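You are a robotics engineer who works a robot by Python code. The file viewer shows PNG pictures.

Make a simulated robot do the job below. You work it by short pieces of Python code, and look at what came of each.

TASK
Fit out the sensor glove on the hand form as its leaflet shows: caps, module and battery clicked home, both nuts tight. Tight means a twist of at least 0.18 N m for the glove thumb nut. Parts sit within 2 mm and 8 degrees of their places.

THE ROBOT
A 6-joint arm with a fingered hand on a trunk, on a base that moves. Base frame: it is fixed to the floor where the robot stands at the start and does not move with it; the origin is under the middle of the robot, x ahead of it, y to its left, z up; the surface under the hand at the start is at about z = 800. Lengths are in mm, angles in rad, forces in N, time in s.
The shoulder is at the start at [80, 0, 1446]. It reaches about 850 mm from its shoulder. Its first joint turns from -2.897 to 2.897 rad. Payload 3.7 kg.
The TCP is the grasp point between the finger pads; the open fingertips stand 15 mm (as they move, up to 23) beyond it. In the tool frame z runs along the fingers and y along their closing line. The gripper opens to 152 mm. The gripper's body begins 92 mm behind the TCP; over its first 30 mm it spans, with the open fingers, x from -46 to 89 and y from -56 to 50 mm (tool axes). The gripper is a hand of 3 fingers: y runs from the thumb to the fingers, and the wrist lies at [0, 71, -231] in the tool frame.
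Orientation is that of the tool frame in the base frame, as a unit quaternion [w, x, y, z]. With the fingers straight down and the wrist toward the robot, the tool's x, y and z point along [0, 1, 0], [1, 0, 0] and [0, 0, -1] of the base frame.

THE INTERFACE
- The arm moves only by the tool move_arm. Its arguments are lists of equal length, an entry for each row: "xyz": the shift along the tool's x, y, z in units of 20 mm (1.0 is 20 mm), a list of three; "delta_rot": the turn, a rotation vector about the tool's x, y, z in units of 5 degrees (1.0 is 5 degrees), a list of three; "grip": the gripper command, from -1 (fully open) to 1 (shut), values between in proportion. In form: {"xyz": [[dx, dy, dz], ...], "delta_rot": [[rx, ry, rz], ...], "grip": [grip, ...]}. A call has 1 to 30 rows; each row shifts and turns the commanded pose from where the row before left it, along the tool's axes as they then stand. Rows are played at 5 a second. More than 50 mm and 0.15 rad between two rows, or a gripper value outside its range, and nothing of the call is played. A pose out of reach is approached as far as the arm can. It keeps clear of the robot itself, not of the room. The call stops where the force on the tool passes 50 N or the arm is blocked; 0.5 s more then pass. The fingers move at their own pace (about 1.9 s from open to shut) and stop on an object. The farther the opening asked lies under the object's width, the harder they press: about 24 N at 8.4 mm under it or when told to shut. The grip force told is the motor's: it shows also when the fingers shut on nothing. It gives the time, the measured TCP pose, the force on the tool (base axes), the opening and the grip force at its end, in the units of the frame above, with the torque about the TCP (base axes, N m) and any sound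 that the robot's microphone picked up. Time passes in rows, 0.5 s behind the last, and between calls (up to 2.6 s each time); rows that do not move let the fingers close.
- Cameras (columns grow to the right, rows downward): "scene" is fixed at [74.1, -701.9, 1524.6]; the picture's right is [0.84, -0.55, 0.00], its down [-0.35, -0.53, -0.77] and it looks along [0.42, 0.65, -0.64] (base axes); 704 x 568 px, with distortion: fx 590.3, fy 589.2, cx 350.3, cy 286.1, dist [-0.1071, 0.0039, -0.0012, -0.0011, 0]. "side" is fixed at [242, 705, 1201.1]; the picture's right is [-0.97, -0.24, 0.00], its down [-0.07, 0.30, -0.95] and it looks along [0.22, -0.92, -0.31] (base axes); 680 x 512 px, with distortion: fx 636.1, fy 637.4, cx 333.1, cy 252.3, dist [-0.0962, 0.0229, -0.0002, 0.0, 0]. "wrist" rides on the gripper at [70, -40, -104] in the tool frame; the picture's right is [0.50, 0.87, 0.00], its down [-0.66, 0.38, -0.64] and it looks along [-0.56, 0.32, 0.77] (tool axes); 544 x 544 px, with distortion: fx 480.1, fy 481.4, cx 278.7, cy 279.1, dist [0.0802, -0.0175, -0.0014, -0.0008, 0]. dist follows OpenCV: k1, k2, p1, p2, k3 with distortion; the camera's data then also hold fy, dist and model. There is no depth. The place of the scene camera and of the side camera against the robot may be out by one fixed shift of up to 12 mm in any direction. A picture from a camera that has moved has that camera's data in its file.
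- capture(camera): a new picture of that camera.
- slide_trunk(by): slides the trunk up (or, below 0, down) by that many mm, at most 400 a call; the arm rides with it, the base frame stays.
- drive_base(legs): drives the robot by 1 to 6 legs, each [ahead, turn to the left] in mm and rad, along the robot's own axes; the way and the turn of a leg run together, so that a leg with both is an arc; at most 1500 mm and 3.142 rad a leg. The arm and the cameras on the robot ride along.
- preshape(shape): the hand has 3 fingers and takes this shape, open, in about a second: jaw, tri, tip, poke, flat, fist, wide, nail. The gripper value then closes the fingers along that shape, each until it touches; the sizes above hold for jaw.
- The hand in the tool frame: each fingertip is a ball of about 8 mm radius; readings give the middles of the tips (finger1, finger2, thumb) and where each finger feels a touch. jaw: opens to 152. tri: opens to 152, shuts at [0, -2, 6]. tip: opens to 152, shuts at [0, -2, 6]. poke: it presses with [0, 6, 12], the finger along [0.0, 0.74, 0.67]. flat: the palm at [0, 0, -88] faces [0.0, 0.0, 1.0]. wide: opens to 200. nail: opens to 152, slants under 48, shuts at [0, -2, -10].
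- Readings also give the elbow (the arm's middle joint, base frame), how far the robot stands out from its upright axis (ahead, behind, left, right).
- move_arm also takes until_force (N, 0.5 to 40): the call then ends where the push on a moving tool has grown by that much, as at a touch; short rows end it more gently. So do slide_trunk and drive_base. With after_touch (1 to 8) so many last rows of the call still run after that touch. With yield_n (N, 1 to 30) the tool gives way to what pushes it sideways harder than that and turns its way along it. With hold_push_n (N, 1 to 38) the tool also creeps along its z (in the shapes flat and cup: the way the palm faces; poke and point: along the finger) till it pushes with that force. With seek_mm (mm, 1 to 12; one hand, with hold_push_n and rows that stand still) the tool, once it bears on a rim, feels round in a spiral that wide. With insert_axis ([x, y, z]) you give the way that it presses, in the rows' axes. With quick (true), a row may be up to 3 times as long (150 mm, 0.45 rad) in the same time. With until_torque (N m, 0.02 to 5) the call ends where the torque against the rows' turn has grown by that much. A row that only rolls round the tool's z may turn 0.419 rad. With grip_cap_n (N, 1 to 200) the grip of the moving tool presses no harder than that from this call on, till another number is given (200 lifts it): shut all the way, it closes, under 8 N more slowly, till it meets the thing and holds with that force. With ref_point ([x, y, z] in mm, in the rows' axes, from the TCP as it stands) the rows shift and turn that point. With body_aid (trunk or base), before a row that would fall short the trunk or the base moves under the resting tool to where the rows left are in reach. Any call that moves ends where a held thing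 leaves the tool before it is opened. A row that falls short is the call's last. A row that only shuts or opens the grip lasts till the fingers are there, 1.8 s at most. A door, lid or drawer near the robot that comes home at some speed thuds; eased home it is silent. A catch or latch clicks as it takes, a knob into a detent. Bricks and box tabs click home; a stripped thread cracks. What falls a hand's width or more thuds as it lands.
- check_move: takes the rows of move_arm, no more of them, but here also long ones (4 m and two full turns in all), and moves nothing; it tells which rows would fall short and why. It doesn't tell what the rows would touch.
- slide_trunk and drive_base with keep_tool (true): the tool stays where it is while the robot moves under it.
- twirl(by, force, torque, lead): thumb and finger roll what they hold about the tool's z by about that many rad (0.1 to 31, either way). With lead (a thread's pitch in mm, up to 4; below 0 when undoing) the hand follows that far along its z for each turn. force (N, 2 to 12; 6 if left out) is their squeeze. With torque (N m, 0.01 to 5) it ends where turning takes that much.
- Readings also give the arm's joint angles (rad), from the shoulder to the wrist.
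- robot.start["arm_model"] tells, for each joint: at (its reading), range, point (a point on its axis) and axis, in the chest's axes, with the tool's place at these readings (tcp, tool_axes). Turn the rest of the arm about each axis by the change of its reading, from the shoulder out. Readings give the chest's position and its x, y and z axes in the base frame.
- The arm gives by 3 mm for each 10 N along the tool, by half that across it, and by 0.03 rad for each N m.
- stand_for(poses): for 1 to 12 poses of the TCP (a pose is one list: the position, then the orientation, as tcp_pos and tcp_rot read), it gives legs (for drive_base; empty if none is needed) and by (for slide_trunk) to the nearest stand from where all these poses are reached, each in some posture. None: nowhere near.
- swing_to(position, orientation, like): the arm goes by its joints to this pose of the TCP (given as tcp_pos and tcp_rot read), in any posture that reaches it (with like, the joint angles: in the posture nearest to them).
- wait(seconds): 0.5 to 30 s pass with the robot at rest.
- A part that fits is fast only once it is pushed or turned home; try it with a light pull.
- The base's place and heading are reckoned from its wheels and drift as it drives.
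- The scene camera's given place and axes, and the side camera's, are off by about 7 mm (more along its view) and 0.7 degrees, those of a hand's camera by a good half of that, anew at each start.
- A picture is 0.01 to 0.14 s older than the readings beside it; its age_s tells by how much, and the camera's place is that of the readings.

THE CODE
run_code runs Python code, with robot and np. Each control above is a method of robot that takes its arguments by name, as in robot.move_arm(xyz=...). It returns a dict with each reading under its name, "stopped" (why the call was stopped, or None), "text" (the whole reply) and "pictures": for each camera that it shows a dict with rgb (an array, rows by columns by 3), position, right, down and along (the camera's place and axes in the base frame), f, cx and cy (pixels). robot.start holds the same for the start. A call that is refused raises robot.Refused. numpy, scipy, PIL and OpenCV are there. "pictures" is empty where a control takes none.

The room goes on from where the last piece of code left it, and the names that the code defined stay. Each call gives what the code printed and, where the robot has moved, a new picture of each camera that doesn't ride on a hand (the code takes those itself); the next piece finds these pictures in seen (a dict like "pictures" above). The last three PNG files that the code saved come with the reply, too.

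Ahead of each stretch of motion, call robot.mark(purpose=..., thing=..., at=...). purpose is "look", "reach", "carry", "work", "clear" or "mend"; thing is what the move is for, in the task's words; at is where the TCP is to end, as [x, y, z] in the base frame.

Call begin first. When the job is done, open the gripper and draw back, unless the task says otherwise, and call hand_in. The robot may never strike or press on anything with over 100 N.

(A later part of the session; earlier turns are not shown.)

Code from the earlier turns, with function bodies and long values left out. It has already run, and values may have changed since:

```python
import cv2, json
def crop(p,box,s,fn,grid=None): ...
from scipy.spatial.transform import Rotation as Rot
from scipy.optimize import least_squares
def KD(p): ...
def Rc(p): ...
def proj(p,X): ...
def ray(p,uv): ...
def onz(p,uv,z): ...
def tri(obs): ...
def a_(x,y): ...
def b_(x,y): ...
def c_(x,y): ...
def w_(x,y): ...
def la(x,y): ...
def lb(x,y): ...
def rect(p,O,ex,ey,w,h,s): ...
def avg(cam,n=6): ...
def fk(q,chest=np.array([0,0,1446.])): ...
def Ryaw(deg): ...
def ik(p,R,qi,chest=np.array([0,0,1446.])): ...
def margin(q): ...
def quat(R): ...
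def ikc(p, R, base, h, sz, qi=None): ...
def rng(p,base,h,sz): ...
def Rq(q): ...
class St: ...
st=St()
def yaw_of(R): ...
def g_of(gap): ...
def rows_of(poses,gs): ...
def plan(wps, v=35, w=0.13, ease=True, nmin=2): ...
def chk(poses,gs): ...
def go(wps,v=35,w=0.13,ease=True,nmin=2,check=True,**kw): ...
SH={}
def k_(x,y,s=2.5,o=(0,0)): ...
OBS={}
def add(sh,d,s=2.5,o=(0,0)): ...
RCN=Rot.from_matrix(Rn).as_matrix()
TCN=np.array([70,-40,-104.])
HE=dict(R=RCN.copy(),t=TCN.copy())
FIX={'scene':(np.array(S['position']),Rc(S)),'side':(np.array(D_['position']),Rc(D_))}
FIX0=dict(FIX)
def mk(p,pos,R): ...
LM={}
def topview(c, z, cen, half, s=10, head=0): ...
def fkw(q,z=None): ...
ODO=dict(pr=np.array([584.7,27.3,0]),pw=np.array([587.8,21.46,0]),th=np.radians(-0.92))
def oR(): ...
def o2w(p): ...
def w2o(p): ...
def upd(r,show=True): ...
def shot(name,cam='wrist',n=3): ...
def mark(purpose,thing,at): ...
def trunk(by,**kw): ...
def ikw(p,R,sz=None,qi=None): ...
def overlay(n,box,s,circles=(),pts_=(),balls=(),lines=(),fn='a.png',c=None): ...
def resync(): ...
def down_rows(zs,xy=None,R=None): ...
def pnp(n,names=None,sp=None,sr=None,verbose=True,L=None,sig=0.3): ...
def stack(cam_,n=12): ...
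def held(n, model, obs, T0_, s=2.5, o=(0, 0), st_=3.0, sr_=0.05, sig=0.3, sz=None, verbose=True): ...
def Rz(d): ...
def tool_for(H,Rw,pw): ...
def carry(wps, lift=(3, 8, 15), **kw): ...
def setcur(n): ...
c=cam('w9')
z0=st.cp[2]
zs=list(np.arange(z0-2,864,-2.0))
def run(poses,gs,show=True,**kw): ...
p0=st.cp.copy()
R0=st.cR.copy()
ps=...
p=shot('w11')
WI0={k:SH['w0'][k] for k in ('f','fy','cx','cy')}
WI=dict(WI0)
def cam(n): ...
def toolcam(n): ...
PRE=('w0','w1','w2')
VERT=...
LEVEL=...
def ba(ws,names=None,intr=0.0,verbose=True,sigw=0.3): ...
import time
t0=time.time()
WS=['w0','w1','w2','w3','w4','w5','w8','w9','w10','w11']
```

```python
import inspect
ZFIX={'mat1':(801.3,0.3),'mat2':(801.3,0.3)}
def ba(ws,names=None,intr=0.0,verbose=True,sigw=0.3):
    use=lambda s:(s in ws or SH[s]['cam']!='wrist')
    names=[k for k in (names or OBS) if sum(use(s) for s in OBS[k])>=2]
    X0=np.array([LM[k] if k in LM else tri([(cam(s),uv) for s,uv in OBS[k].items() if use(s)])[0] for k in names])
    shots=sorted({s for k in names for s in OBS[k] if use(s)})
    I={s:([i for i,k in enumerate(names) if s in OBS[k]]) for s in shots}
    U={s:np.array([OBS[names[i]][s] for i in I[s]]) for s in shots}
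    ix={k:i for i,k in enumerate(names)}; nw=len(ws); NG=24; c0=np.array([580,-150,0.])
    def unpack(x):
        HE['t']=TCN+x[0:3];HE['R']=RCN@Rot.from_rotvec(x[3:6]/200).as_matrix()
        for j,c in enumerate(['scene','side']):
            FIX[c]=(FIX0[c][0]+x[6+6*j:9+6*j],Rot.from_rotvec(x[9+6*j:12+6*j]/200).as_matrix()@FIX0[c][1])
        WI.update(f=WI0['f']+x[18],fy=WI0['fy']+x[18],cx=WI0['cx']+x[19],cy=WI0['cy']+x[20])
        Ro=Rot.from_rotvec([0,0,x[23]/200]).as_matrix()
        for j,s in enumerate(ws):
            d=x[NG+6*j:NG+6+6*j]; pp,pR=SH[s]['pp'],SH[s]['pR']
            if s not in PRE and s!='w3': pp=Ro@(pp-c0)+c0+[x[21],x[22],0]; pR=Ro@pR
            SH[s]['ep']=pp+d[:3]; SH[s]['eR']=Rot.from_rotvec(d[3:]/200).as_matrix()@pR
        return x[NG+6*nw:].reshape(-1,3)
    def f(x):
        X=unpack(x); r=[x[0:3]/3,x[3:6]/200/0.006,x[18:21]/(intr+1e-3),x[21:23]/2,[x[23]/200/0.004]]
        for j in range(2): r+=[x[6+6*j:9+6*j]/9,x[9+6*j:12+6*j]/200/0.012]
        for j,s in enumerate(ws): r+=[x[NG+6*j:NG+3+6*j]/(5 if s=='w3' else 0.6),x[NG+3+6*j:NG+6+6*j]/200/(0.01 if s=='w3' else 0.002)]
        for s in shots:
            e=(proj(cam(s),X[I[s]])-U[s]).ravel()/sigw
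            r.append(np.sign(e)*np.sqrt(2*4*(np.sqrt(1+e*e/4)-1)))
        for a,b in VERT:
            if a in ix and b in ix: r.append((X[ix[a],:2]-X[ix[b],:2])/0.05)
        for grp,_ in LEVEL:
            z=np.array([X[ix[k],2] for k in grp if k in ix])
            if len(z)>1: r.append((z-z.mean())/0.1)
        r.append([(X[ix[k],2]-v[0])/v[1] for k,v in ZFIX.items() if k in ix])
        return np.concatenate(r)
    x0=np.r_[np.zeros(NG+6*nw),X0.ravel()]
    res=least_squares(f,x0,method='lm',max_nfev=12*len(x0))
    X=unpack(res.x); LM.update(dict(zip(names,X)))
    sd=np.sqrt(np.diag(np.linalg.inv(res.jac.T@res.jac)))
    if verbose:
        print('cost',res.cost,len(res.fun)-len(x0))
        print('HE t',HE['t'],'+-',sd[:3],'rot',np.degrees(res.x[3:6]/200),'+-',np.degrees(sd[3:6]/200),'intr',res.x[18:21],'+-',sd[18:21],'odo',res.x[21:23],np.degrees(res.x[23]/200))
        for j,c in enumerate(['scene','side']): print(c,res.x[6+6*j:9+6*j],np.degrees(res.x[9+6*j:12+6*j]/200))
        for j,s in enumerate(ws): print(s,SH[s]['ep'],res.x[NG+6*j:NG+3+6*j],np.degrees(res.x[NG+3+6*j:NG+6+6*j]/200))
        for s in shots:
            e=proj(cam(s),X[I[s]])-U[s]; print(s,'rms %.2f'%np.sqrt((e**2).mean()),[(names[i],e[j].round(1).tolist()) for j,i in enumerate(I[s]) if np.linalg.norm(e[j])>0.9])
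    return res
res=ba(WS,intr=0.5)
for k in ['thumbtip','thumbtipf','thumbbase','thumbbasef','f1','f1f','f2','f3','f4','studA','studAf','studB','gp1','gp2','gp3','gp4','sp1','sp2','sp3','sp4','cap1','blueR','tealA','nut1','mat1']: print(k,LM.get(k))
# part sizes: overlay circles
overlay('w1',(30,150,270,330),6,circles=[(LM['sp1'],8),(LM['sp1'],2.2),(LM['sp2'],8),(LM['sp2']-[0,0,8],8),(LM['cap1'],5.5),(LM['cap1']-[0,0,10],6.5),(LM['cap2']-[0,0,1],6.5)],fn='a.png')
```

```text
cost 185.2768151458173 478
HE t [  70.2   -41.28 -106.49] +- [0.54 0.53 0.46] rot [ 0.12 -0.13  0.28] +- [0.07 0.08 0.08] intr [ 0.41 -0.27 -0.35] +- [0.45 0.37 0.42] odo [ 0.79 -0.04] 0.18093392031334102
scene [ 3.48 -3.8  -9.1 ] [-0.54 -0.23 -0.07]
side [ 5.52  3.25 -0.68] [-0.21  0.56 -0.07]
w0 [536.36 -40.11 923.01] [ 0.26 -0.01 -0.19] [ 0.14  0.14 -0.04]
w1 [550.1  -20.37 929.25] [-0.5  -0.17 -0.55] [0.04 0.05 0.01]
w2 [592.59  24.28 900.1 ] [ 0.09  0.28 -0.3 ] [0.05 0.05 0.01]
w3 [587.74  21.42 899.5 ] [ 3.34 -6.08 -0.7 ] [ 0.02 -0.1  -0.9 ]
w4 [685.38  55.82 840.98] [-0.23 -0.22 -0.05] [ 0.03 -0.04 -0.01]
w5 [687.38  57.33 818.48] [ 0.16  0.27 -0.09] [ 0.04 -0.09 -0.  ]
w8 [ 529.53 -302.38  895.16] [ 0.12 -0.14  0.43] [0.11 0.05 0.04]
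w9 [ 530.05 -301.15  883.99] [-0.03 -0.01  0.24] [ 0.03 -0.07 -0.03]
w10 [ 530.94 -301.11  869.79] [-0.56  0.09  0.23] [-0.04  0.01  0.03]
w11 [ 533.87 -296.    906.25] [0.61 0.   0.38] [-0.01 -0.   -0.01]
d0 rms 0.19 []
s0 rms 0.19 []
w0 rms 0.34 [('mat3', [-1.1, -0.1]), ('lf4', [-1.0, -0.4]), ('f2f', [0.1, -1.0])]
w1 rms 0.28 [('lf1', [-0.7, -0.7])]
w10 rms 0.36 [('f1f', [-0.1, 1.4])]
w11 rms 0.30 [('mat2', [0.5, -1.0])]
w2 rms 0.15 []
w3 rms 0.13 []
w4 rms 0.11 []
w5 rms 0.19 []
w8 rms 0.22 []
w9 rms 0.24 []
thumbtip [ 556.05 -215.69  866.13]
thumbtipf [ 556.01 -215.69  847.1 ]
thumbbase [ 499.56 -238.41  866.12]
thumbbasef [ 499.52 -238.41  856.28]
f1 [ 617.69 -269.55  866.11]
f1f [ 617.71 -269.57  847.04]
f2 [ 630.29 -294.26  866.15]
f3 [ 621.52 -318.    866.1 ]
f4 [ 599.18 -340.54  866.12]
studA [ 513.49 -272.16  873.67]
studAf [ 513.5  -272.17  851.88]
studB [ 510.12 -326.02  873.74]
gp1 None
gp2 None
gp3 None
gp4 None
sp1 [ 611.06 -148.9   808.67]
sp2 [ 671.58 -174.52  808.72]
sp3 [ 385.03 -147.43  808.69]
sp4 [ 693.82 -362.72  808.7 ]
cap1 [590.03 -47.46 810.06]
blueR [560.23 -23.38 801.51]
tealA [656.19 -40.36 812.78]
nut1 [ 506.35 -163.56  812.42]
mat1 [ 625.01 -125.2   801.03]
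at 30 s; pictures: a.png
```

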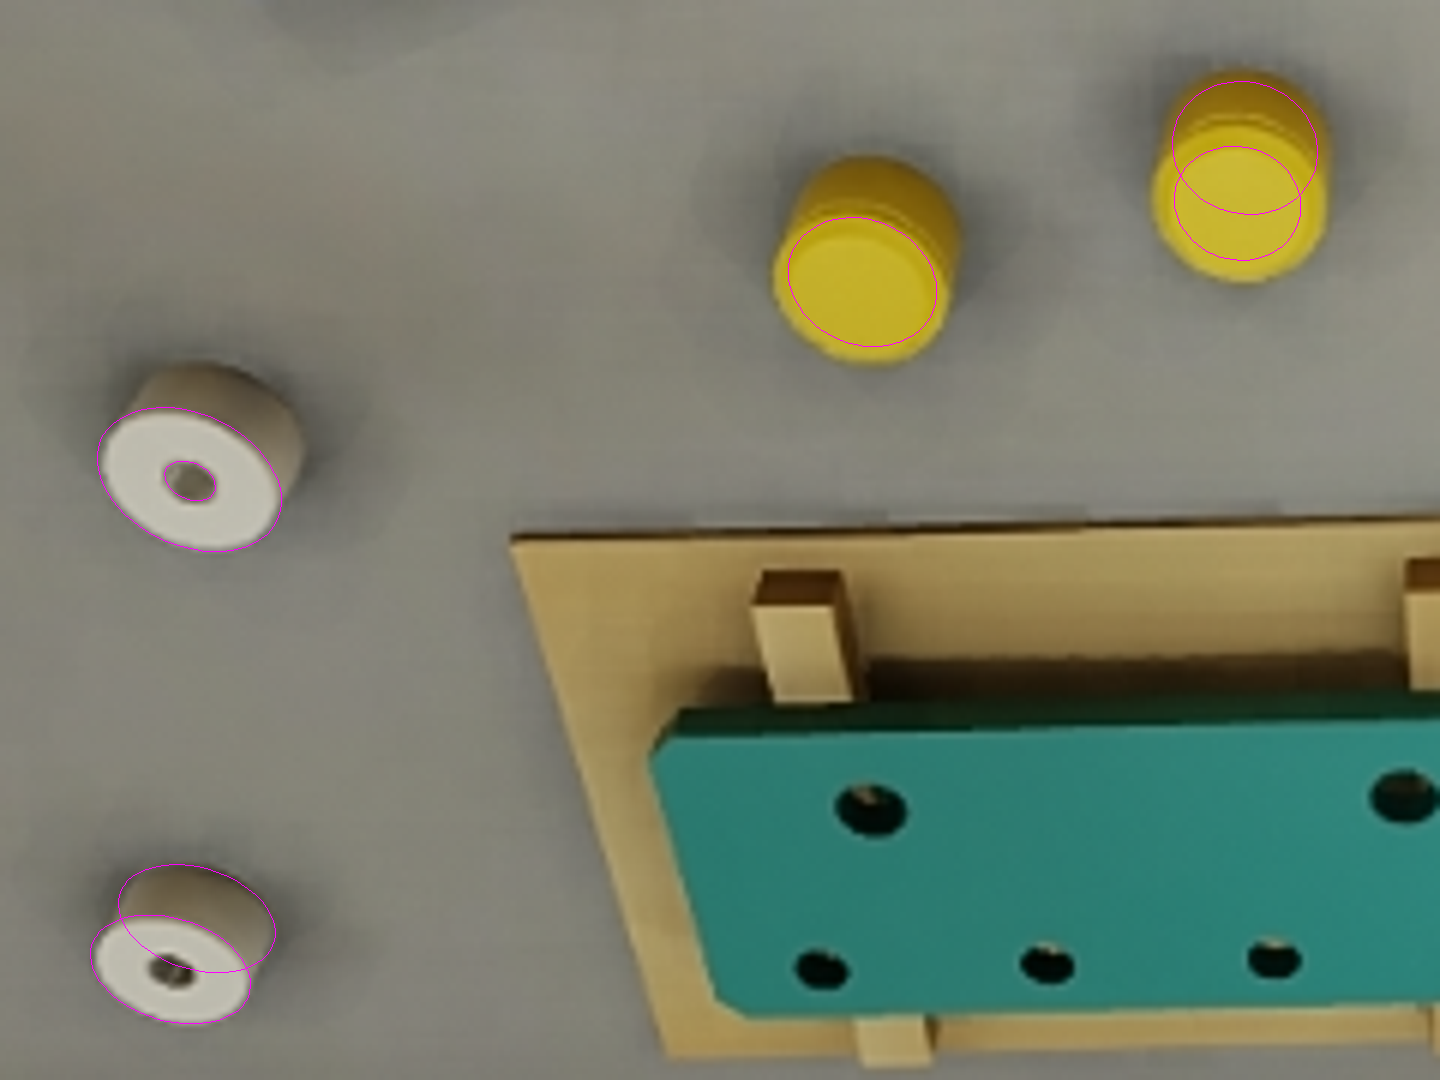

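```python
def shift_odo(dx,dy,deg):
    c0=np.array([580,-150,0.]); Ro=Rz(deg)
    ODO['pw']=Ro@(ODO['pw']-c0)+c0+[dx,dy,0]; ODO['th']+=np.radians(deg)
    for n,p in SH.items():
        if p['cam']=='wrist' and n not in PRE and n!='w3': p['pp']=Ro@(p['pp']-c0)+c0+[dx,dy,0]; p['pR']=Ro@p['pR']
shift_odo(0.79,-0.04,0.18)
setcur('w11')
def shape(s):
    r=robot.preshape(shape=s); st.g=-1.0; return upd(r)
T=LM['sp1']
mark('reach','spacer',[T[0],T[1],808])
shape('nail')
ps,gs=plan([((575,-220,905),Ryaw(100),0.0),((T[0],T[1]-3,862),Ryaw(90),0.55),((T[0],T[1],835),Ryaw(90),0.58)],v=28)
print(len(ps),chk(ps,gs)); run(ps,gs,grip_cap_n=200)
p=shot('w12'); shot('d12','side',6); shot('s12','scene',6)
crop(p,(0,0,544,544),2.5,'w.png',50)
crop(SH['d12'],(180,220,290,325),11,'b.png')
```

```text
t 30.5 p [ 533.58 -296.32  905.87] yaw 111.16 tilt [ 0.02 -0.11] | rd-cmd [-0.92 -0.27 -0.15] fk-cmd [ 0.34 -0.37 -0.61] dR [ 0.14 -0.09  0.12]
   F [-0.3, -0.2, 0.0] M [0.01, 0.0, 0.03] gap 146.0 ff 0.0 stop None q [-0.319, 0.042, 0.0, 1.951, -0.489, -1.48, -2.416] trunk 1400.2
   tips [[71.7, 42.2, 5.7], [-72.0, 42.1, 5.8], [-0.1, -84.2, 7.0]]
10 every row is in reach
fingertips at the last pose, as now bent (base frame): [[537.0, -102.0, 829.0], [683.0, -101.0, 829.0], [611.0, -229.0, 829.0]]
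t 33.1 p [ 612.9  -149.45  833.03] yaw 90.18 tilt [0.12 0.23] | rd-cmd [ 1.58 -0.49 -2.3 ] fk-cmd [ 2.09 -0.6  -1.64] dR [0.12 0.23 0.18]
   F [0.0, -1.2, 0.3] M [-0.02, 0.0, 0.02] gap 32.6 ff 0.2 stop None q [-0.803, 0.262, 0.0, 1.382, -0.7, -1.686, -1.552] trunk 1400.2
   tips [[22.7, 12.8, -10.0], [-21.3, 12.3, -9.5], [0.2, -24.9, -10.2]]
at 33 s; pictures: scene, side, w.png, b.png
```

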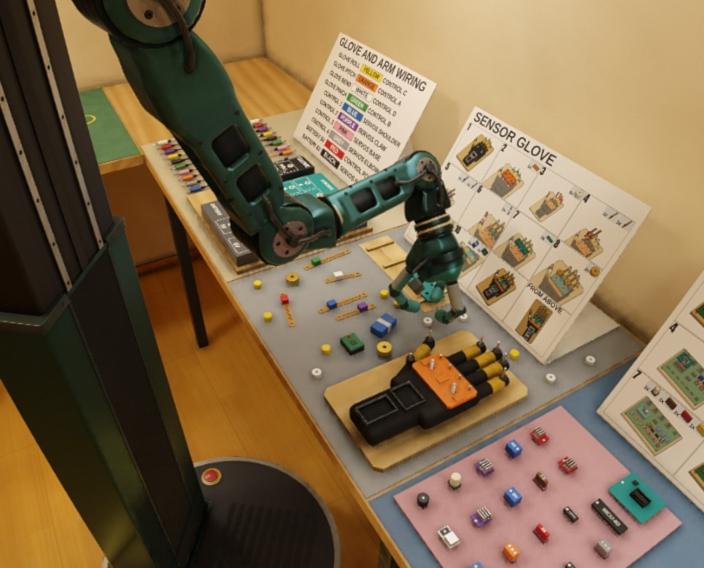

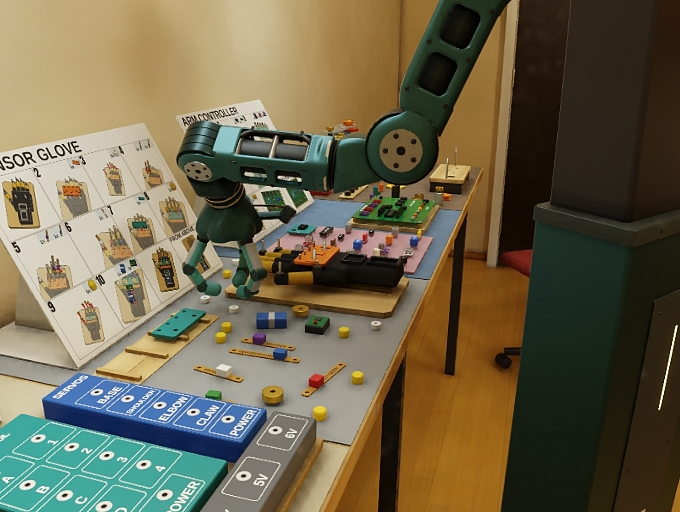

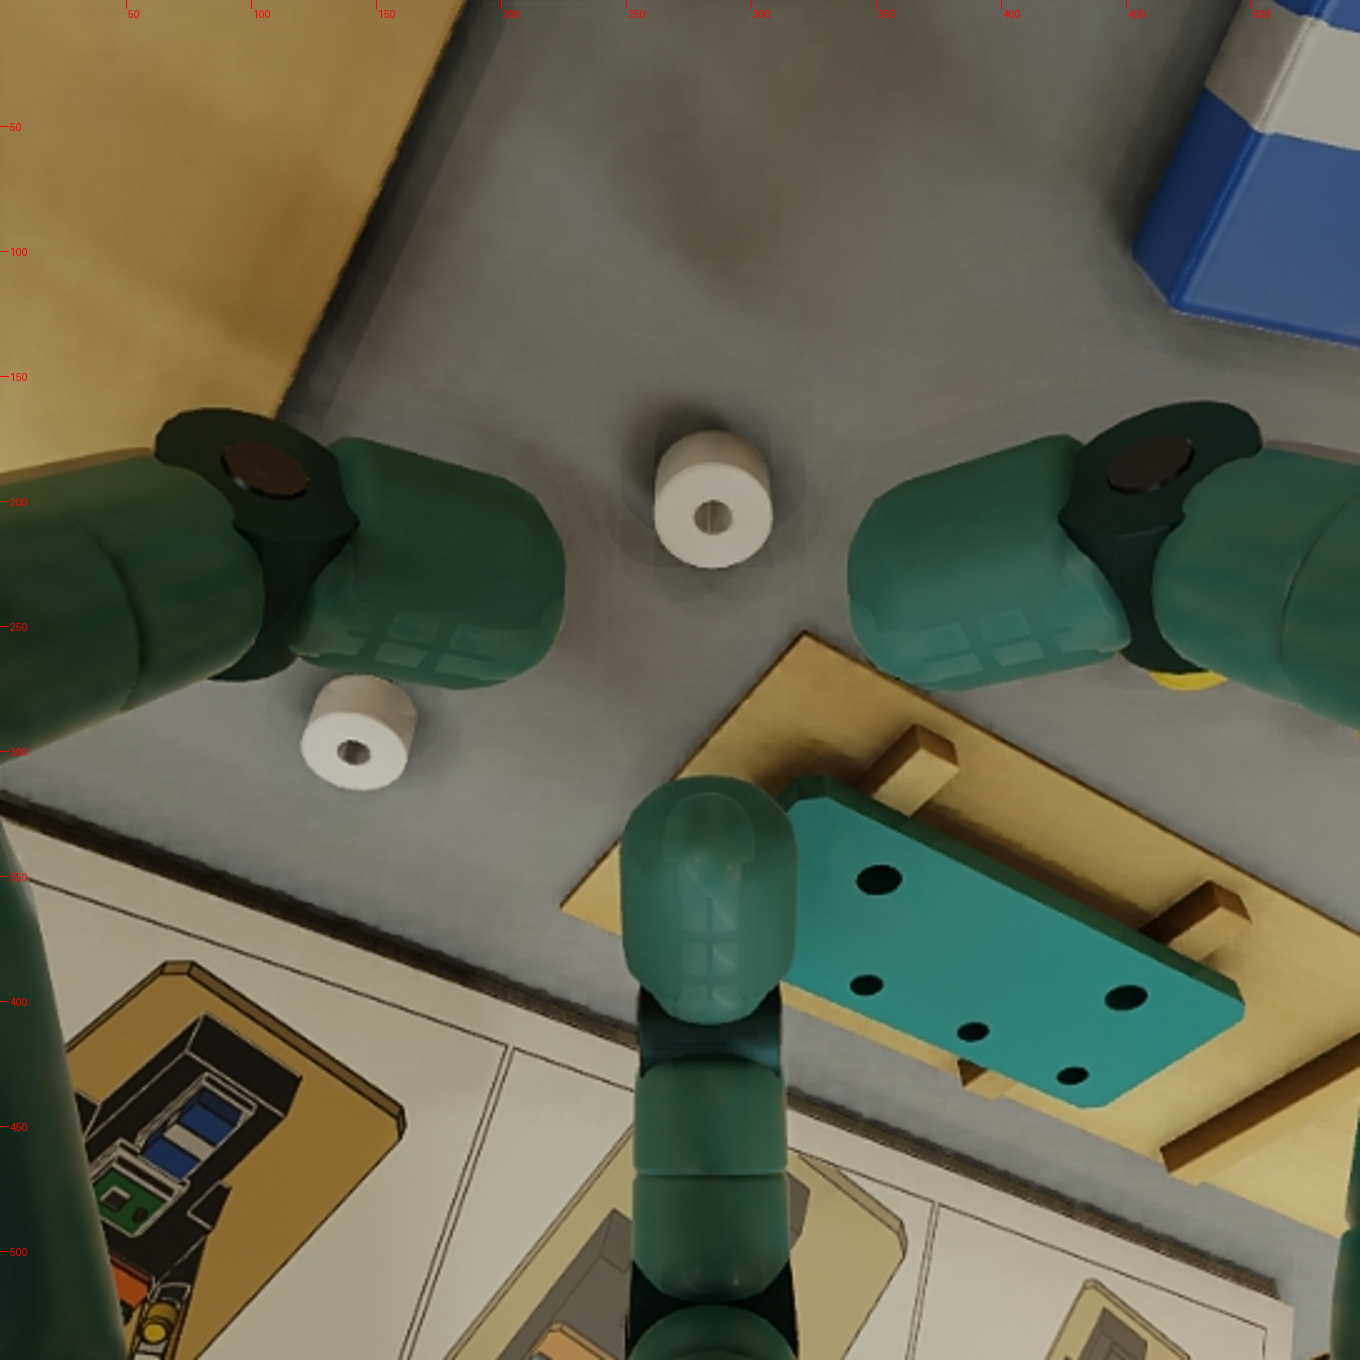

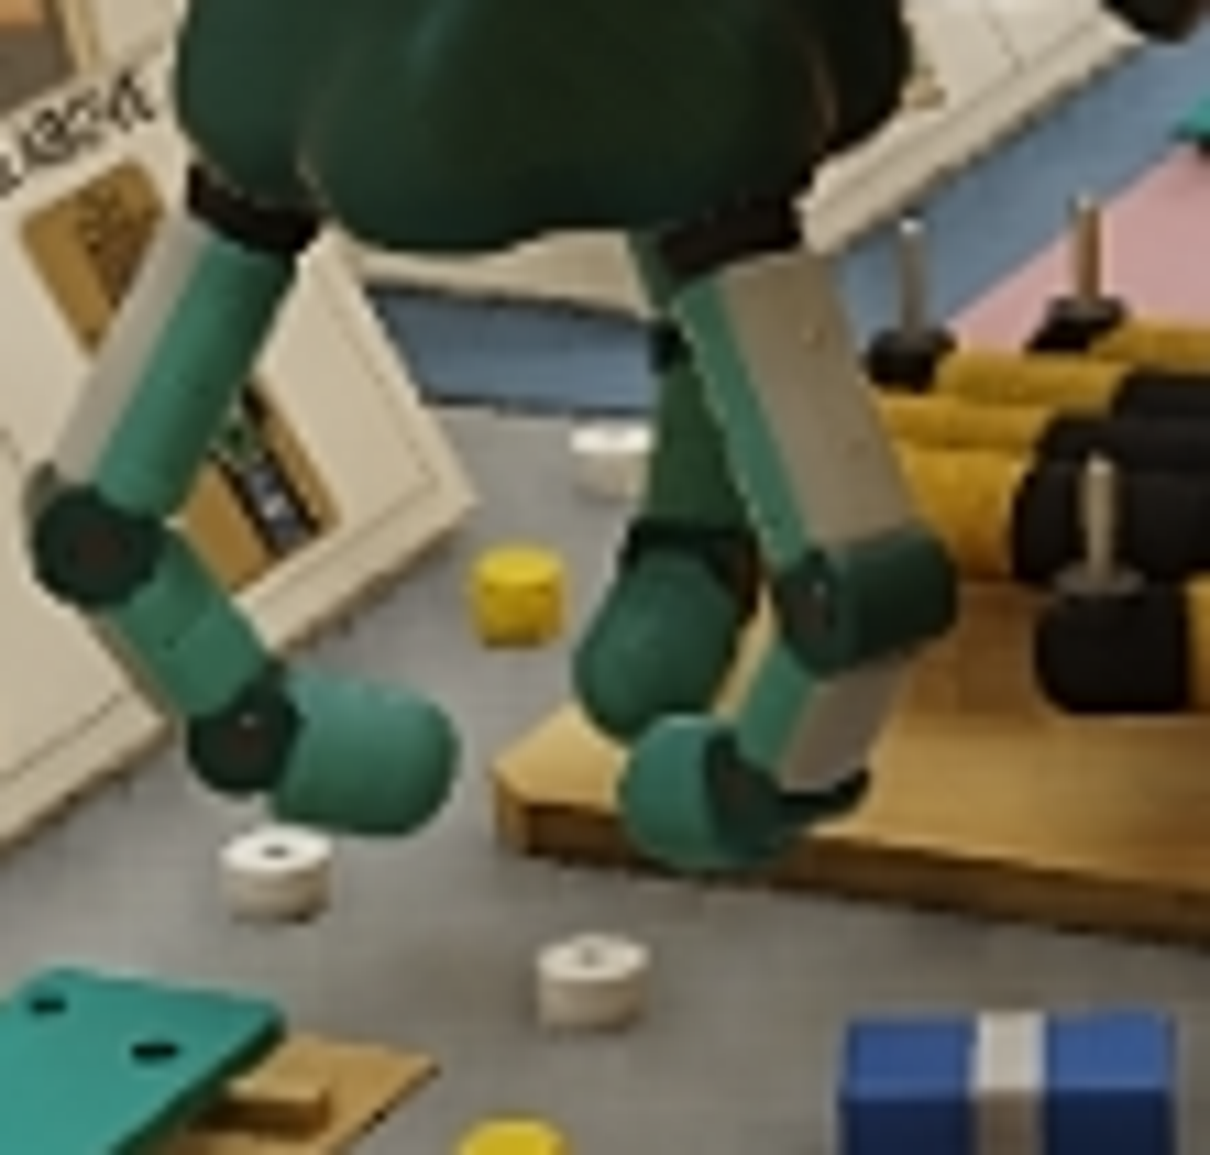

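```python
add('w12',dict(sp1=(713,516),sp2=(353,752),mat1=(805,633),mat3=(560,907),tealA=(1126,997),tealB=(879,880),teal1=(1072,1076),teal2=(973,1031),teal3=(866,985),lf4=(510,1046),lf3=(936,1203)))
pnp('w12')
def on_finger(c,uv,Tp,TR,ang,lat):
    # finger plane at tool angle ang, lateral offset lat
    e=TR@np.array([np.cos(np.radians(ang)),np.sin(np.radians(ang)),0]); n=TR@np.array([-np.sin(np.radians(ang)),np.cos(np.radians(ang)),0])
    d=ray(c,uv)[0]; t=(lat+n@(Tp-c['position']))/(n@d); X=c['position']+t*d-Tp; return np.round([X@e,X@TR[:,2]],1)
ep,eR=SH['w12']['ep'],SH['w12']['eR']
c=cam('w12'); cd=cam('d12')
print('DIP',on_finger(c,k_(265,468),ep,eR,-90,9),on_finger(c,k_(1150,465),ep,eR,30,-9))
for nm,xy in dict(PIP=(97,545),DIP=(247,738),MCP=(250,190)).items(): print(nm,on_finger(cd,k_(*xy,11,(180,220)),ep,eR,150,-9 if nm!='MCP' else 0))
for nm,xy in dict(tipend=(458,760),bot=(390,835),bot2=(280,820),top=(380,680),dipbot=(235,795),pipout=(28,520)).items(): print(nm,on_finger(cd,k_(*xy,11,(180,220)),ep,eR,150,0))
print('board',onz(c,[k_(465,2),k_(283,405)],812), onz(cam('s0'),[b_(45,425),b_(65,388),b_(735,100),b_(775,108),b_(1060,390),b_(1062,420),b_(340,795),b_(290,785)],812))
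print('batt',onz(cam('w1'),[k_(5,143),k_(125,84),k_(288,322),k_(180,372)],816), onz(cam('w0'),[w_(345,422),w_(513,452),w_(498,522),w_(338,497)],816))
print('mod',onz(cam('w0'),[w_(125,286),w_(237,347),w_(191,441),w_(85,394)],811), onz(cam('s0'),[a_(632,712),a_(708,676),a_(774,748),a_(695,787)],811))
```

```text
w12 pose [ 612.41 -149.4   834.23] yaw 90.04 d [-0.49  0.04  1.2 ] [-0.09  0.23 -0.13] | ep-cmd [ 1.35 -0.5  -0.77] rms 66.49 [('sp1', [-0.2, 0.9]), ('sp2', [1.0, 0.6]), ('mat3', [0.9, 0.6]), ('lf3', [-169.5, -61.1]), ('lf4', [-241.1, -81.6])]
DIP [ 47.5 -16.9] [ 47.4 -17.2]
PIP [ 64.6 -45.6]
DIP [ 46.2 -15.7]
MCP [ 40.3 -91.3]
tipend [16.5 -5.9]
bot [26.6  4.3]
bot2 [41.8  0.4]
top [ 26.7 -18.9]
dipbot [47.7 -4. ]
pipout [ 73.2 -47. ]
board [[ 573.54 -197.32  812.  ]
 [ 620.98 -200.1   812.  ]] [[ 368.63 -197.06  812.  ]
 [ 381.53 -187.74  812.  ]
 [ 642.71 -203.13  812.  ]
 [ 651.72 -213.71  812.  ]
 [ 641.74 -359.04  812.  ]
 [ 633.33 -368.08  812.  ]
 [ 368.26 -353.19  812.  ]
 [ 358.6  -343.06  812.  ]]
batt [[ 520.73 -135.06  816.  ]
 [ 513.45 -111.71  816.  ]
 [ 553.86  -98.35  816.  ]
 [ 561.86 -121.78  816.  ]] [[ 513.21 -112.08  816.  ]
 [ 554.98  -98.75  816.  ]
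 [ 562.21 -121.44  816.  ]
 [ 520.31 -135.39  816.  ]]
mod [[ 455.72 -106.22  811.  ]
 [ 482.82 -108.43  811.  ]
 [ 480.7  -141.19  811.  ]
 [ 453.96 -140.48  811.  ]] [[ 455.85 -106.38  811.  ]
 [ 481.82 -105.8   811.  ]
 [ 481.47 -139.76  811.  ]
 [ 454.73 -140.46  811.  ]]
at 33 s; pictures: none, as the robot has not moved
```

```python
OBS['lf3']['w12']=k_(510,1046); OBS['lf2']['w12']=k_(936,1203); del OBS['lf4']['w12']
pnp('w12')
LM['sp5']=onz(cam('s0'),b_(1377,245),808.7); print(LM['sp5'])
lfBR=tri([(cam('s0'),la(722,1345)),(cam('d0'),c_(622,162))])[0]; lfTR=tri([(cam('s0'),la(1260,565)),(cam('d0'),lb(720,40))])[0]; lfBL=tri([(cam('s0'),la(28,715)),(cam('d0'),lb(395,1268))])[0]
print(lfBR,lfTR,lfBL)
print('next leaflet',onz(cam('s0'),[(597,411)],803), tri([(cam('s0'),(597,411)),(cam('d0'),(243,249))]), 'top', onz(cam('d0'),(177,114),1063))
print('bluebox',onz(cam('w4'),[k_(968,912),k_(1000,1040),k_(1358,955)],839), onz(cam('s0'),[a_(100,75),a_(168,170),a_(790,0)],839), 'base board',onz(cam('s0'),[a_(12,310),a_(825,48)],812))
def circ(c,r,top): return ('c',np.array(c[:2],float),r,top)
def poly(P,top): return ('p',np.array(P,float)[:,:2],0,top)
def rectp(c,h,l,w,top):
    R=Rz(h)[:2,:2]; return poly([np.array(c[:2])+R@np.array(v) for v in [(l[0],w[0]),(l[1],w[0]),(l[1],w[1]),(l[0],w[1])]],top)
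def seg(a,b,w,top,ext=0):
    a=np.array(a[:2]);b=np.array(b[:2]);d=b-a;L=np.linalg.norm(d);return rectp(a,np.degrees(np.arctan2(d[1],d[0])),(-ext,L+ext),(-w/2,w/2),top)
SC=(LM['studA']+LM['studB'])/2; d=LM['studA']-LM['studB']; GH=np.degrees(np.arctan2(d[1],d[0]))-90
def gl(u,v,z=0): return np.r_[SC[:2]+Rz(GH)[:2,:2]@np.array([u,v]),z]
OB={}
OB['board']=poly([(368.6,-197),(381.5,-187),(642.7,-202),(651.7,-213.7),(641.7,-359),(633.3,-368),(368,-353),(358.6,-343)],812)
OB['palm']=rectp(SC,GH,(-62,38),(-50,50),852); OB['wrist']=rectp(SC,GH,(-142,-60),(-31,31),852); OB['orange']=rectp(SC,GH,(-24,30),(-48,48),857.5)
for i,k in enumerate(['f1','f2','f3','f4']):
    OB['fing%d'%i]=seg(gl(38,36-24*i),LM[k],20,845,8); OB['pin_'+k]=circ(LM[k],1.7,866.2); OB['gp%d'%(i+1)]=circ(gl(22,36-24*i),1.7,864.5)
OB['thumb']=seg(LM['thumbbase'],LM['thumbtip'],22,845,9); OB['post']=circ(LM['thumbbase'],6.5,856.3)
for k in ['thumbtip','thumbbase']: OB['pin_'+k]=circ(LM[k],1.7,866.2)
for k in ['studA','studB']: OB[k]=circ(LM[k],3,873.7)
for i in range(1,6): OB['sp%d'%i]=circ(LM['sp%d'%i],8,808.8)
for i in range(1,7): OB['cap%d'%i]=circ(LM['cap%d'%i],7.5,811)
for i in (1,2): OB['nut%d'%i]=circ(LM['nut%d'%i],13,812.5)
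OB['batt']=poly([(520.5,-135.2),(513.3,-111.9),(554.4,-98.5),(562,-121.6)],816); OB['mod']=poly([(455.7,-106.2),(482.3,-107),(481,-140.5),(454.3,-140.5)],813)
OB['teal']=rectp((LM['tealA']+LM['tealB'])/2,-3.4,(-12,30),(-48,48),812.8)
OB['mat']=poly([LM['mat1'],LM['mat2'],LM['mat2']+[72,-4.5,0],LM['mat3']],801.3)
for i,y in enumerate([-97,-35,25,84]): OB['rail%d'%i]=rectp((636+i*3.6,y),-3.4,(-3,58),(-4,4),808.6)
OB['boxes']=poly([(385,141),(690,123),(700,400),(395,400)],812); OB['bluebox']=poly([(440,152),(685,138),(690,220),(445,230)],839.5)
LM['grL']=onz(cam('s0'),OBS['grL']['s0'],801.5)
STR={'red':('redA','redB'),'green':('grL','grR'),'blue':('blueL','blueR'),'purple':('purR','purL'),'white':('whL','whR')}
for k,(a,b) in STR.items():
    d=LM[b]-LM[a]; L=np.linalg.norm(d); print(k,LM[a],LM[b],'len %.1f'%L,'head %.1f'%np.degrees(np.arctan2(d[1],d[0])))
    OB['s_'+k]=seg(LM[a],LM[b],11,801.5,6); OB['b_'+k]=seg(LM[a]+d/L*15,LM[a]+d/L*31,13,811.5)
def dist_ob(o,X):
    if o[0]=='c': d=np.linalg.norm(X[:,:2]-o[1],axis=1)-o[2]
    else:
        cnt=o[1].astype(np.float32).reshape(-1,1,2); d=np.array([-cv2.pointPolygonTest(cnt,(float(x[0]),float(x[1])),True) for x in X])
    dz=X[:,2]-o[3]
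    return np.where(d<0,np.where(dz>0,dz,np.maximum(d,dz)),np.hypot(d,np.maximum(dz,0)))
def dist_leaf(X):
    e1=lfBL-lfBR; L1=np.linalg.norm(e1); e1=e1/L1; e2=lfTR-lfBR; e2-=e1*(e1@e2); L2=np.linalg.norm(e2); e2/=L2
    Y=X-lfBR; a=np.clip(Y@e1,0,L1); b=np.clip(Y@e2,0,L2)
    return np.linalg.norm(Y-np.outer(a,e1)-np.outer(b,e2),axis=1)-1.5
def spheres(shape_,rt):
    if shape_=='nail': F=[(rt+1.5,-7.3,10.5),(rt+12,-12,10.8),(rt+22,-16.5,11),(rt+31,-31,10),(rt+39.6,-45.6,11),((rt+80)/2,-68,10),(40,-91,12)]
    else: F=[(rt+2.5,5.7,10.5),(rt+10,-2,10.8),(rt+17,-10,11),(rt+22,-25,10),(rt+26,-42,11),((rt+66)/2,-66,10),(40,-91,12)]
    out=[]
    for a in (30,150,270):
        out+=[(r*np.cos(np.radians(a)),r*np.sin(np.radians(a)),z,R) for r,z,R in F]
    out+=[(0,0,-125,48),(70,-40,-112,22),(0,20,-165,40),(0,45,-200,42),(0,71,-231,45)]
    return np.array(out)
def clear(p,R,shape_,rt,skip=(),top=2):
    sp=spheres(shape_,rt); X=np.array(p)+sp[:,:3]@R.T
    out=[(float((dist_ob(o,X)-sp[:,3]).min()),k) for k,o in OB.items() if k not in skip]
    out.append((float((dist_leaf(X)-sp[:,3]).min()),'leaflet'))
    return [(round(a,1),k) for a,k in sorted(out)[:top]]
def scan(p,shape_,rt,skip=(),ys=range(30,171,10),szs=(1400,)):
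    for y in ys:
        s=''
        for sz in szs:
            q,e=ikw(p,Ryaw(y),sz); s+=' %d:%s'%(sz,'ok ' if (e<1e-4 and margin(q)>0.04 and q[3]>0.3) else '-- ')
        print('  ',y,s,clear(p,Ryaw(y),shape_,rt,skip))
print('sp1'); scan([*LM['sp1'][:2],803],'nail',23,['sp1'],szs=(1400,1440))
```

```text
w12 pose [ 612.97 -149.08  833.35] yaw 90.23 d [0.07 0.37 0.32] [-0.02 -0.08  0.05] | ep-cmd [ 1.91 -0.18 -1.65] rms 0.30 [('lf3', [-0.0, 1.1])]
[ 780.87 -372.79  808.7 ]
[ 708.58 -335.39  805.12] [ 856.32 -343.45 1064.37] [736.23  79.86 801.6 ]
next leaflet [ 706.71 -450.71  803.  ] (array([ 710.75, -449.38,  800.41]), [array([ 0.5, -0.7]), array([0.5, 0.4])]) top [ 870.54 -504.94 1063.  ]
bluebox [[676.88 115.14 839.  ]
 [683.48 145.56 839.  ]
 [632.9  149.4  839.  ]] [[452.64 221.8  839.  ]
 [447.49 160.65 839.  ]
 [673.83 134.69 839.  ]] base board [[385.67 153.8  812.  ]
 [690.67 136.19 812.  ]]
red [433.    57.84 801.5 ] [409.35 -20.53 801.51] len 81.9 head -106.8
green [510.42 104.18 801.5 ] [608.5  107.12 801.51] len 98.1 head 1.7
blue [471.35 -18.66 801.51] [560.23 -23.38 801.51] len 89.0 head -3.0
purple [555.98 -58.06 801.46] [488.04 -51.5  801.51] len 68.3 head 174.5
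white [526.12  48.37 801.51] [585.39  34.79 801.53] len 60.8 head -12.9
sp1
   30  1400:--  1440:ok  [(6.1, 'mat'), (6.4, 'sp2')]
   40  1400:ok  1440:ok  [(2.8, 'thumb'), (5.8, 'sp2')]
   50  1400:ok  1440:ok  [(1.3, 'thumb'), (5.9, 'board')]
   60  1400:ok  1440:ok  [(2.3, 'board'), (7.1, 'thumb')]
   70  1400:ok  1440:ok  [(0.0, 'board'), (10.3, 'mat')]
   80  1400:ok  1440:ok  [(-1.1, 'board'), (4.1, 'batt')]
   90  1400:ok  1440:ok  [(-1.2, 'board'), (0.7, 'batt')]
   100  1400:ok  1440:ok  [(-2.6, 'teal'), (-0.5, 'board')]
   110  1400:ok  1440:ok  [(-4.3, 'teal'), (-0.3, 'mat')]
   120  1400:ok  1440:ok  [(-1.8, 'teal'), (-1.0, 'mat')]
   130  1400:ok  1440:ok  [(0.1, 'mat'), (2.9, 'rail0')]
   140  1400:ok  1440:ok  [(2.7, 'mat'), (7.1, 'rail0')]
   150  1400:ok  1440:ok  [(6.1, 'mat'), (6.4, 'sp2')]
   160  1400:ok  1440:ok  [(2.8, 'thumb'), (5.8, 'sp2')]
   170  1400:--  1440:--  [(1.3, 'thumb'), (5.9, 'board')]
at 33 s; pictures: none, as the robot has not moved
```

```python
print(tri([(cam('s0'),b_(735,100)),(cam('w11'),k_(600,866)),(cam('w0'),w_(600,735))]))
setcur('w12')
T=LM['sp1']; Ry=Ryaw(60); g=g_of(28)
ps,gs=plan([((T[0],T[1],813),Ry,g)],v=10,w=0.12)
zs=[810,807.5,806,804.5,803,801.5,800,798.5]
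ps+= [(np.array([T[0],T[1],z]),Ry) for z in zs]; gs=np.r_[gs,[g]*len(zs)]
print(len(ps),chk(ps,gs))
r=run(ps,gs,until_force=3)
p=shot('w13'); shot('d13','side',6)
crop(p,(0,0,544,544),2.5,'w.png',50)
crop(SH['d13'],(180,240,290,335),11,'b.png')
```

```text
(array([ 645.52, -198.81,  805.07]), [array([-1. ,  0.8]), array([ 1.2, -1.6]), array([3.1, 3.6])])
15 every row is in reach
fingertips at the last pose, as now bent (base frame): [[595.0, -122.0, 810.0], [632.0, -143.0, 810.0], [596.0, -165.0, 810.0]]
t 36.3 p [ 610.37 -148.24  800.4 ] yaw 59.97 tilt [-0.14 -0.08] | rd-cmd [-0.8   1.04  1.8 ] fk-cmd [-0.6   0.29  2.01] dR [-0.14 -0.08 -0.03]
   F [-0.5, 0.2, 0.2] M [-0.01, 0.04, 0.01] gap 29.0 ff 0.1 stop None q [-0.775, 0.386, 0.0, 1.065, -0.586, -1.834, -1.025] trunk 1400.2
   tips [[20.4, 11.1, -10.1], [-19.8, 10.5, -9.7], [0.7, -22.9, -9.5]]
at 36 s; pictures: scene, side, w.png, b.png
```

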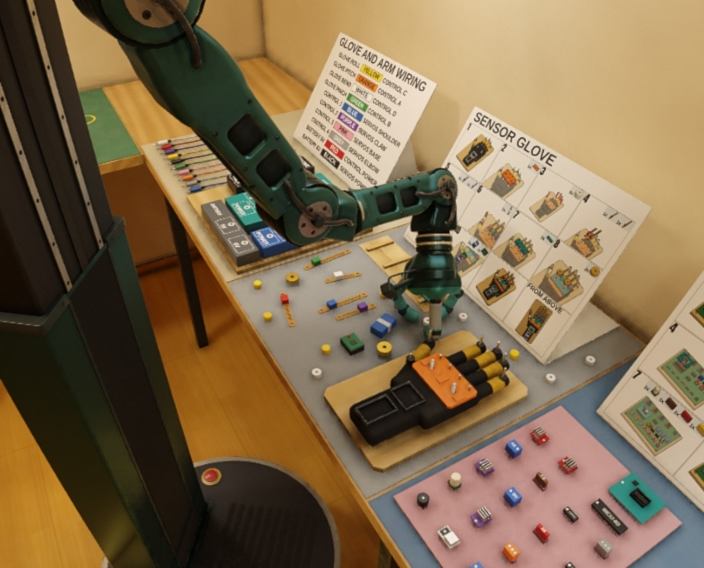

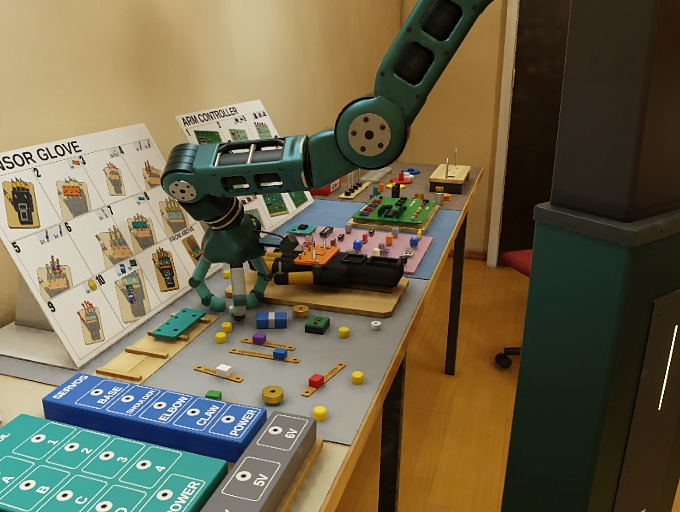

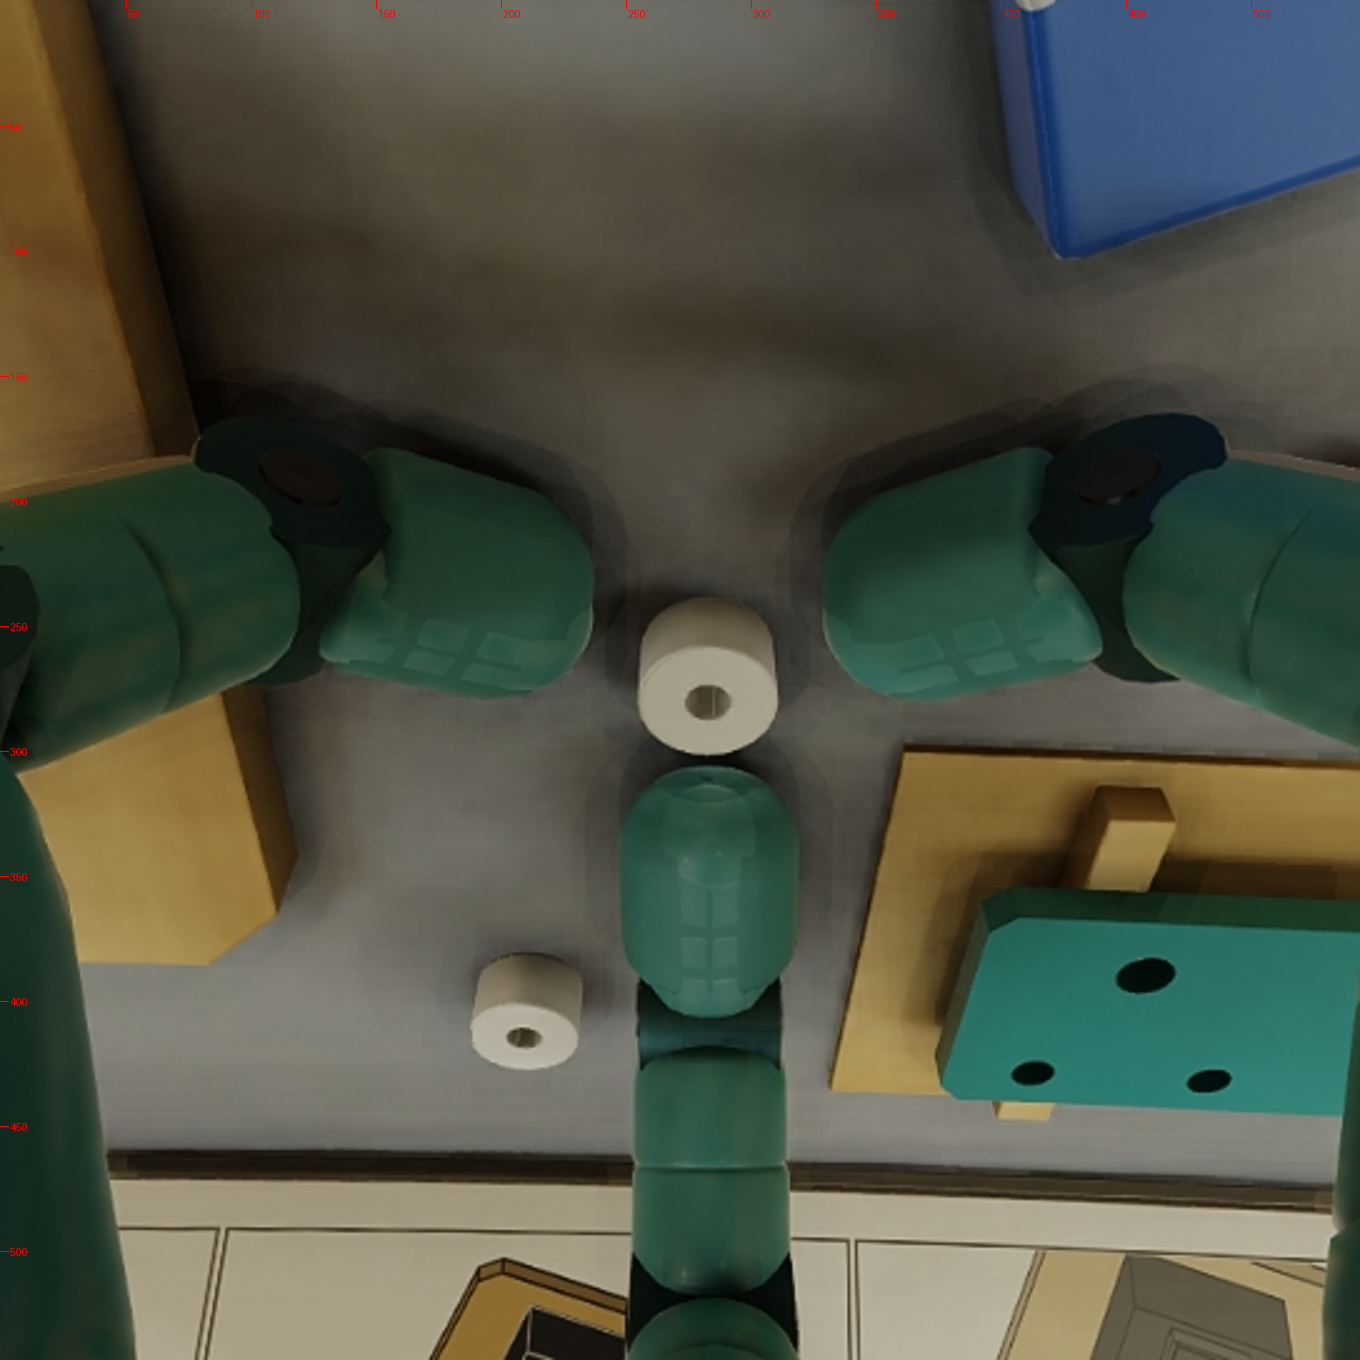

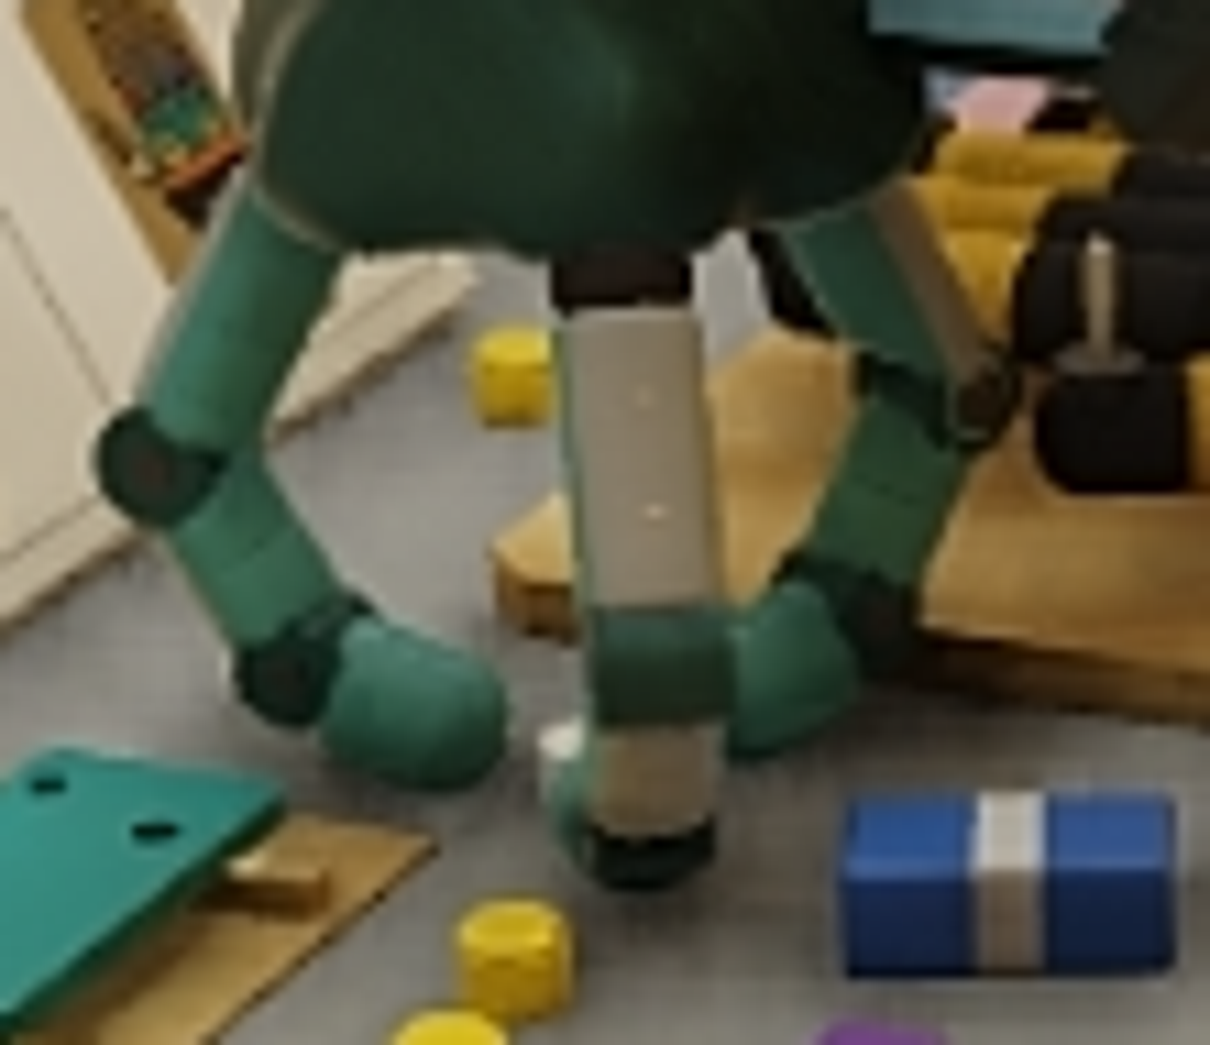

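```python
print(st.r['text'])
add('w13',dict(sp1=(709,702),sp2=(525,1037),mat1=(904,752),mat3=(832,1089),tealB=(1146,974),teal3=(1209,1081),teal4=(1033,1073),lf3=(854,1240),lf4=(223,1228)))
pnp('w13')
ep,eR=SH['w13']['ep'],SH['w13']['eR']; cd=cam('d13')
for nm,xy in dict(tipend=(508,715),bot=(440,790),top=(420,640),dip=(285,675),pip=(150,468)).items(): print(nm,on_finger(cd,k_(*xy,11,(180,240)),ep,eR,150,0 if nm not in('dip','pip') else -9))
```

```text
time: 36.3
tcp_pos: [609.1, -141.7, 800.3]
tcp_rot: [0.001, 0.253, 0.968, -0.001]
force: [-0.5, 0.2, 0.2]
moment: [-0.01, 0.04, 0.01]
finger_gap: 29.0
finger_force: 0.1
shape: nail
fingertips: [[20.4, 11.1, -10.1], [-19.8, 10.5, -9.7], [0.7, -22.9, -9.5]]
joint angles: [-0.775, 0.386, 0.0, 1.065, -0.586, -1.834, -1.025]
elbow: [388.7, -102.2, 1096.6]
joints allow a turn about the tool's z of: [0.698, -1.92]
trunk travel left (down, up): [-761.0, 79.0]
robot x, y, heading: [164.8, -61.5, -0.695]
stands out: [456.0, 268.0, 354.0, 304.0]
chest position: [167.0, -62.4, 1400.2]
chest axes: [[0.7667, -0.642, 0.0], [0.642, 0.7667, 0.0], [0.0, 0.0, 1.0]]
w13 pose [ 609.46 -149.17  800.83] yaw 59.92 d [-0.9  -0.94  0.43] [ 0.01 -0.12 -0.05] | ep-cmd [-1.6  -0.27  2.33] rms 0.62 [('mat1', [1.2, -1.1]), ('mat3', [-0.3, -0.9]), ('lf3', [-0.5, 1.1])]
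tipend [14.5 -9.6]
bot [25.6  3.4]
top [ 27.6 -19.7]
dip [ 44.7 -16. ]
pip [ 63.8 -45.5]
at 36 s; pictures: none, as the robot has not moved
```

```python
setcur('w13'); st.cR=Ryaw(60)
p0=np.array([T[0]-0.2,T[1],st.cp[2]])
r=run([(p0,st.cR)]*6,[g,g,g,1,1,1],hold_push_n=3,grip_cap_n=5)
p=shot('w14'); shot('d14','side',6)
crop(p,(0,0,544,544),2.5,'w.png',50)
crop(SH['d14'],(180,240,290,335),11,'b.png')
```

```text
t 38.4 p [ 611.17 -148.67  797.67] yaw 59.97 tilt [-0.09 -0.33] | rd-cmd [ 0.2   0.43 -2.63] fk-cmd [ 0.42  0.03 -3.69] dR [-0.09 -0.33 -0.03]
   F [-1.3, -0.1, 2.0] M [0.0, -0.04, 0.02] gap 12.5 ff 4.9 stop None q [-0.775, 0.393, 0.0, 1.04, -0.585, -1.819, -1.016] trunk 1400.2
   tips [[13.2, 7.4, -10.9], [-11.2, 7.0, -10.1], [-0.3, -14.8, -11.1]]
   >> mean force: [-0.22, -0.11, 2.12]
   >> touch: [[7.4, 3.6, -8.4], [-7.1, 3.6, -9.8], [1.4, -9.4, -9.9]]
   (resync)
at 38 s; pictures: scene, side, w.png, b.png
```

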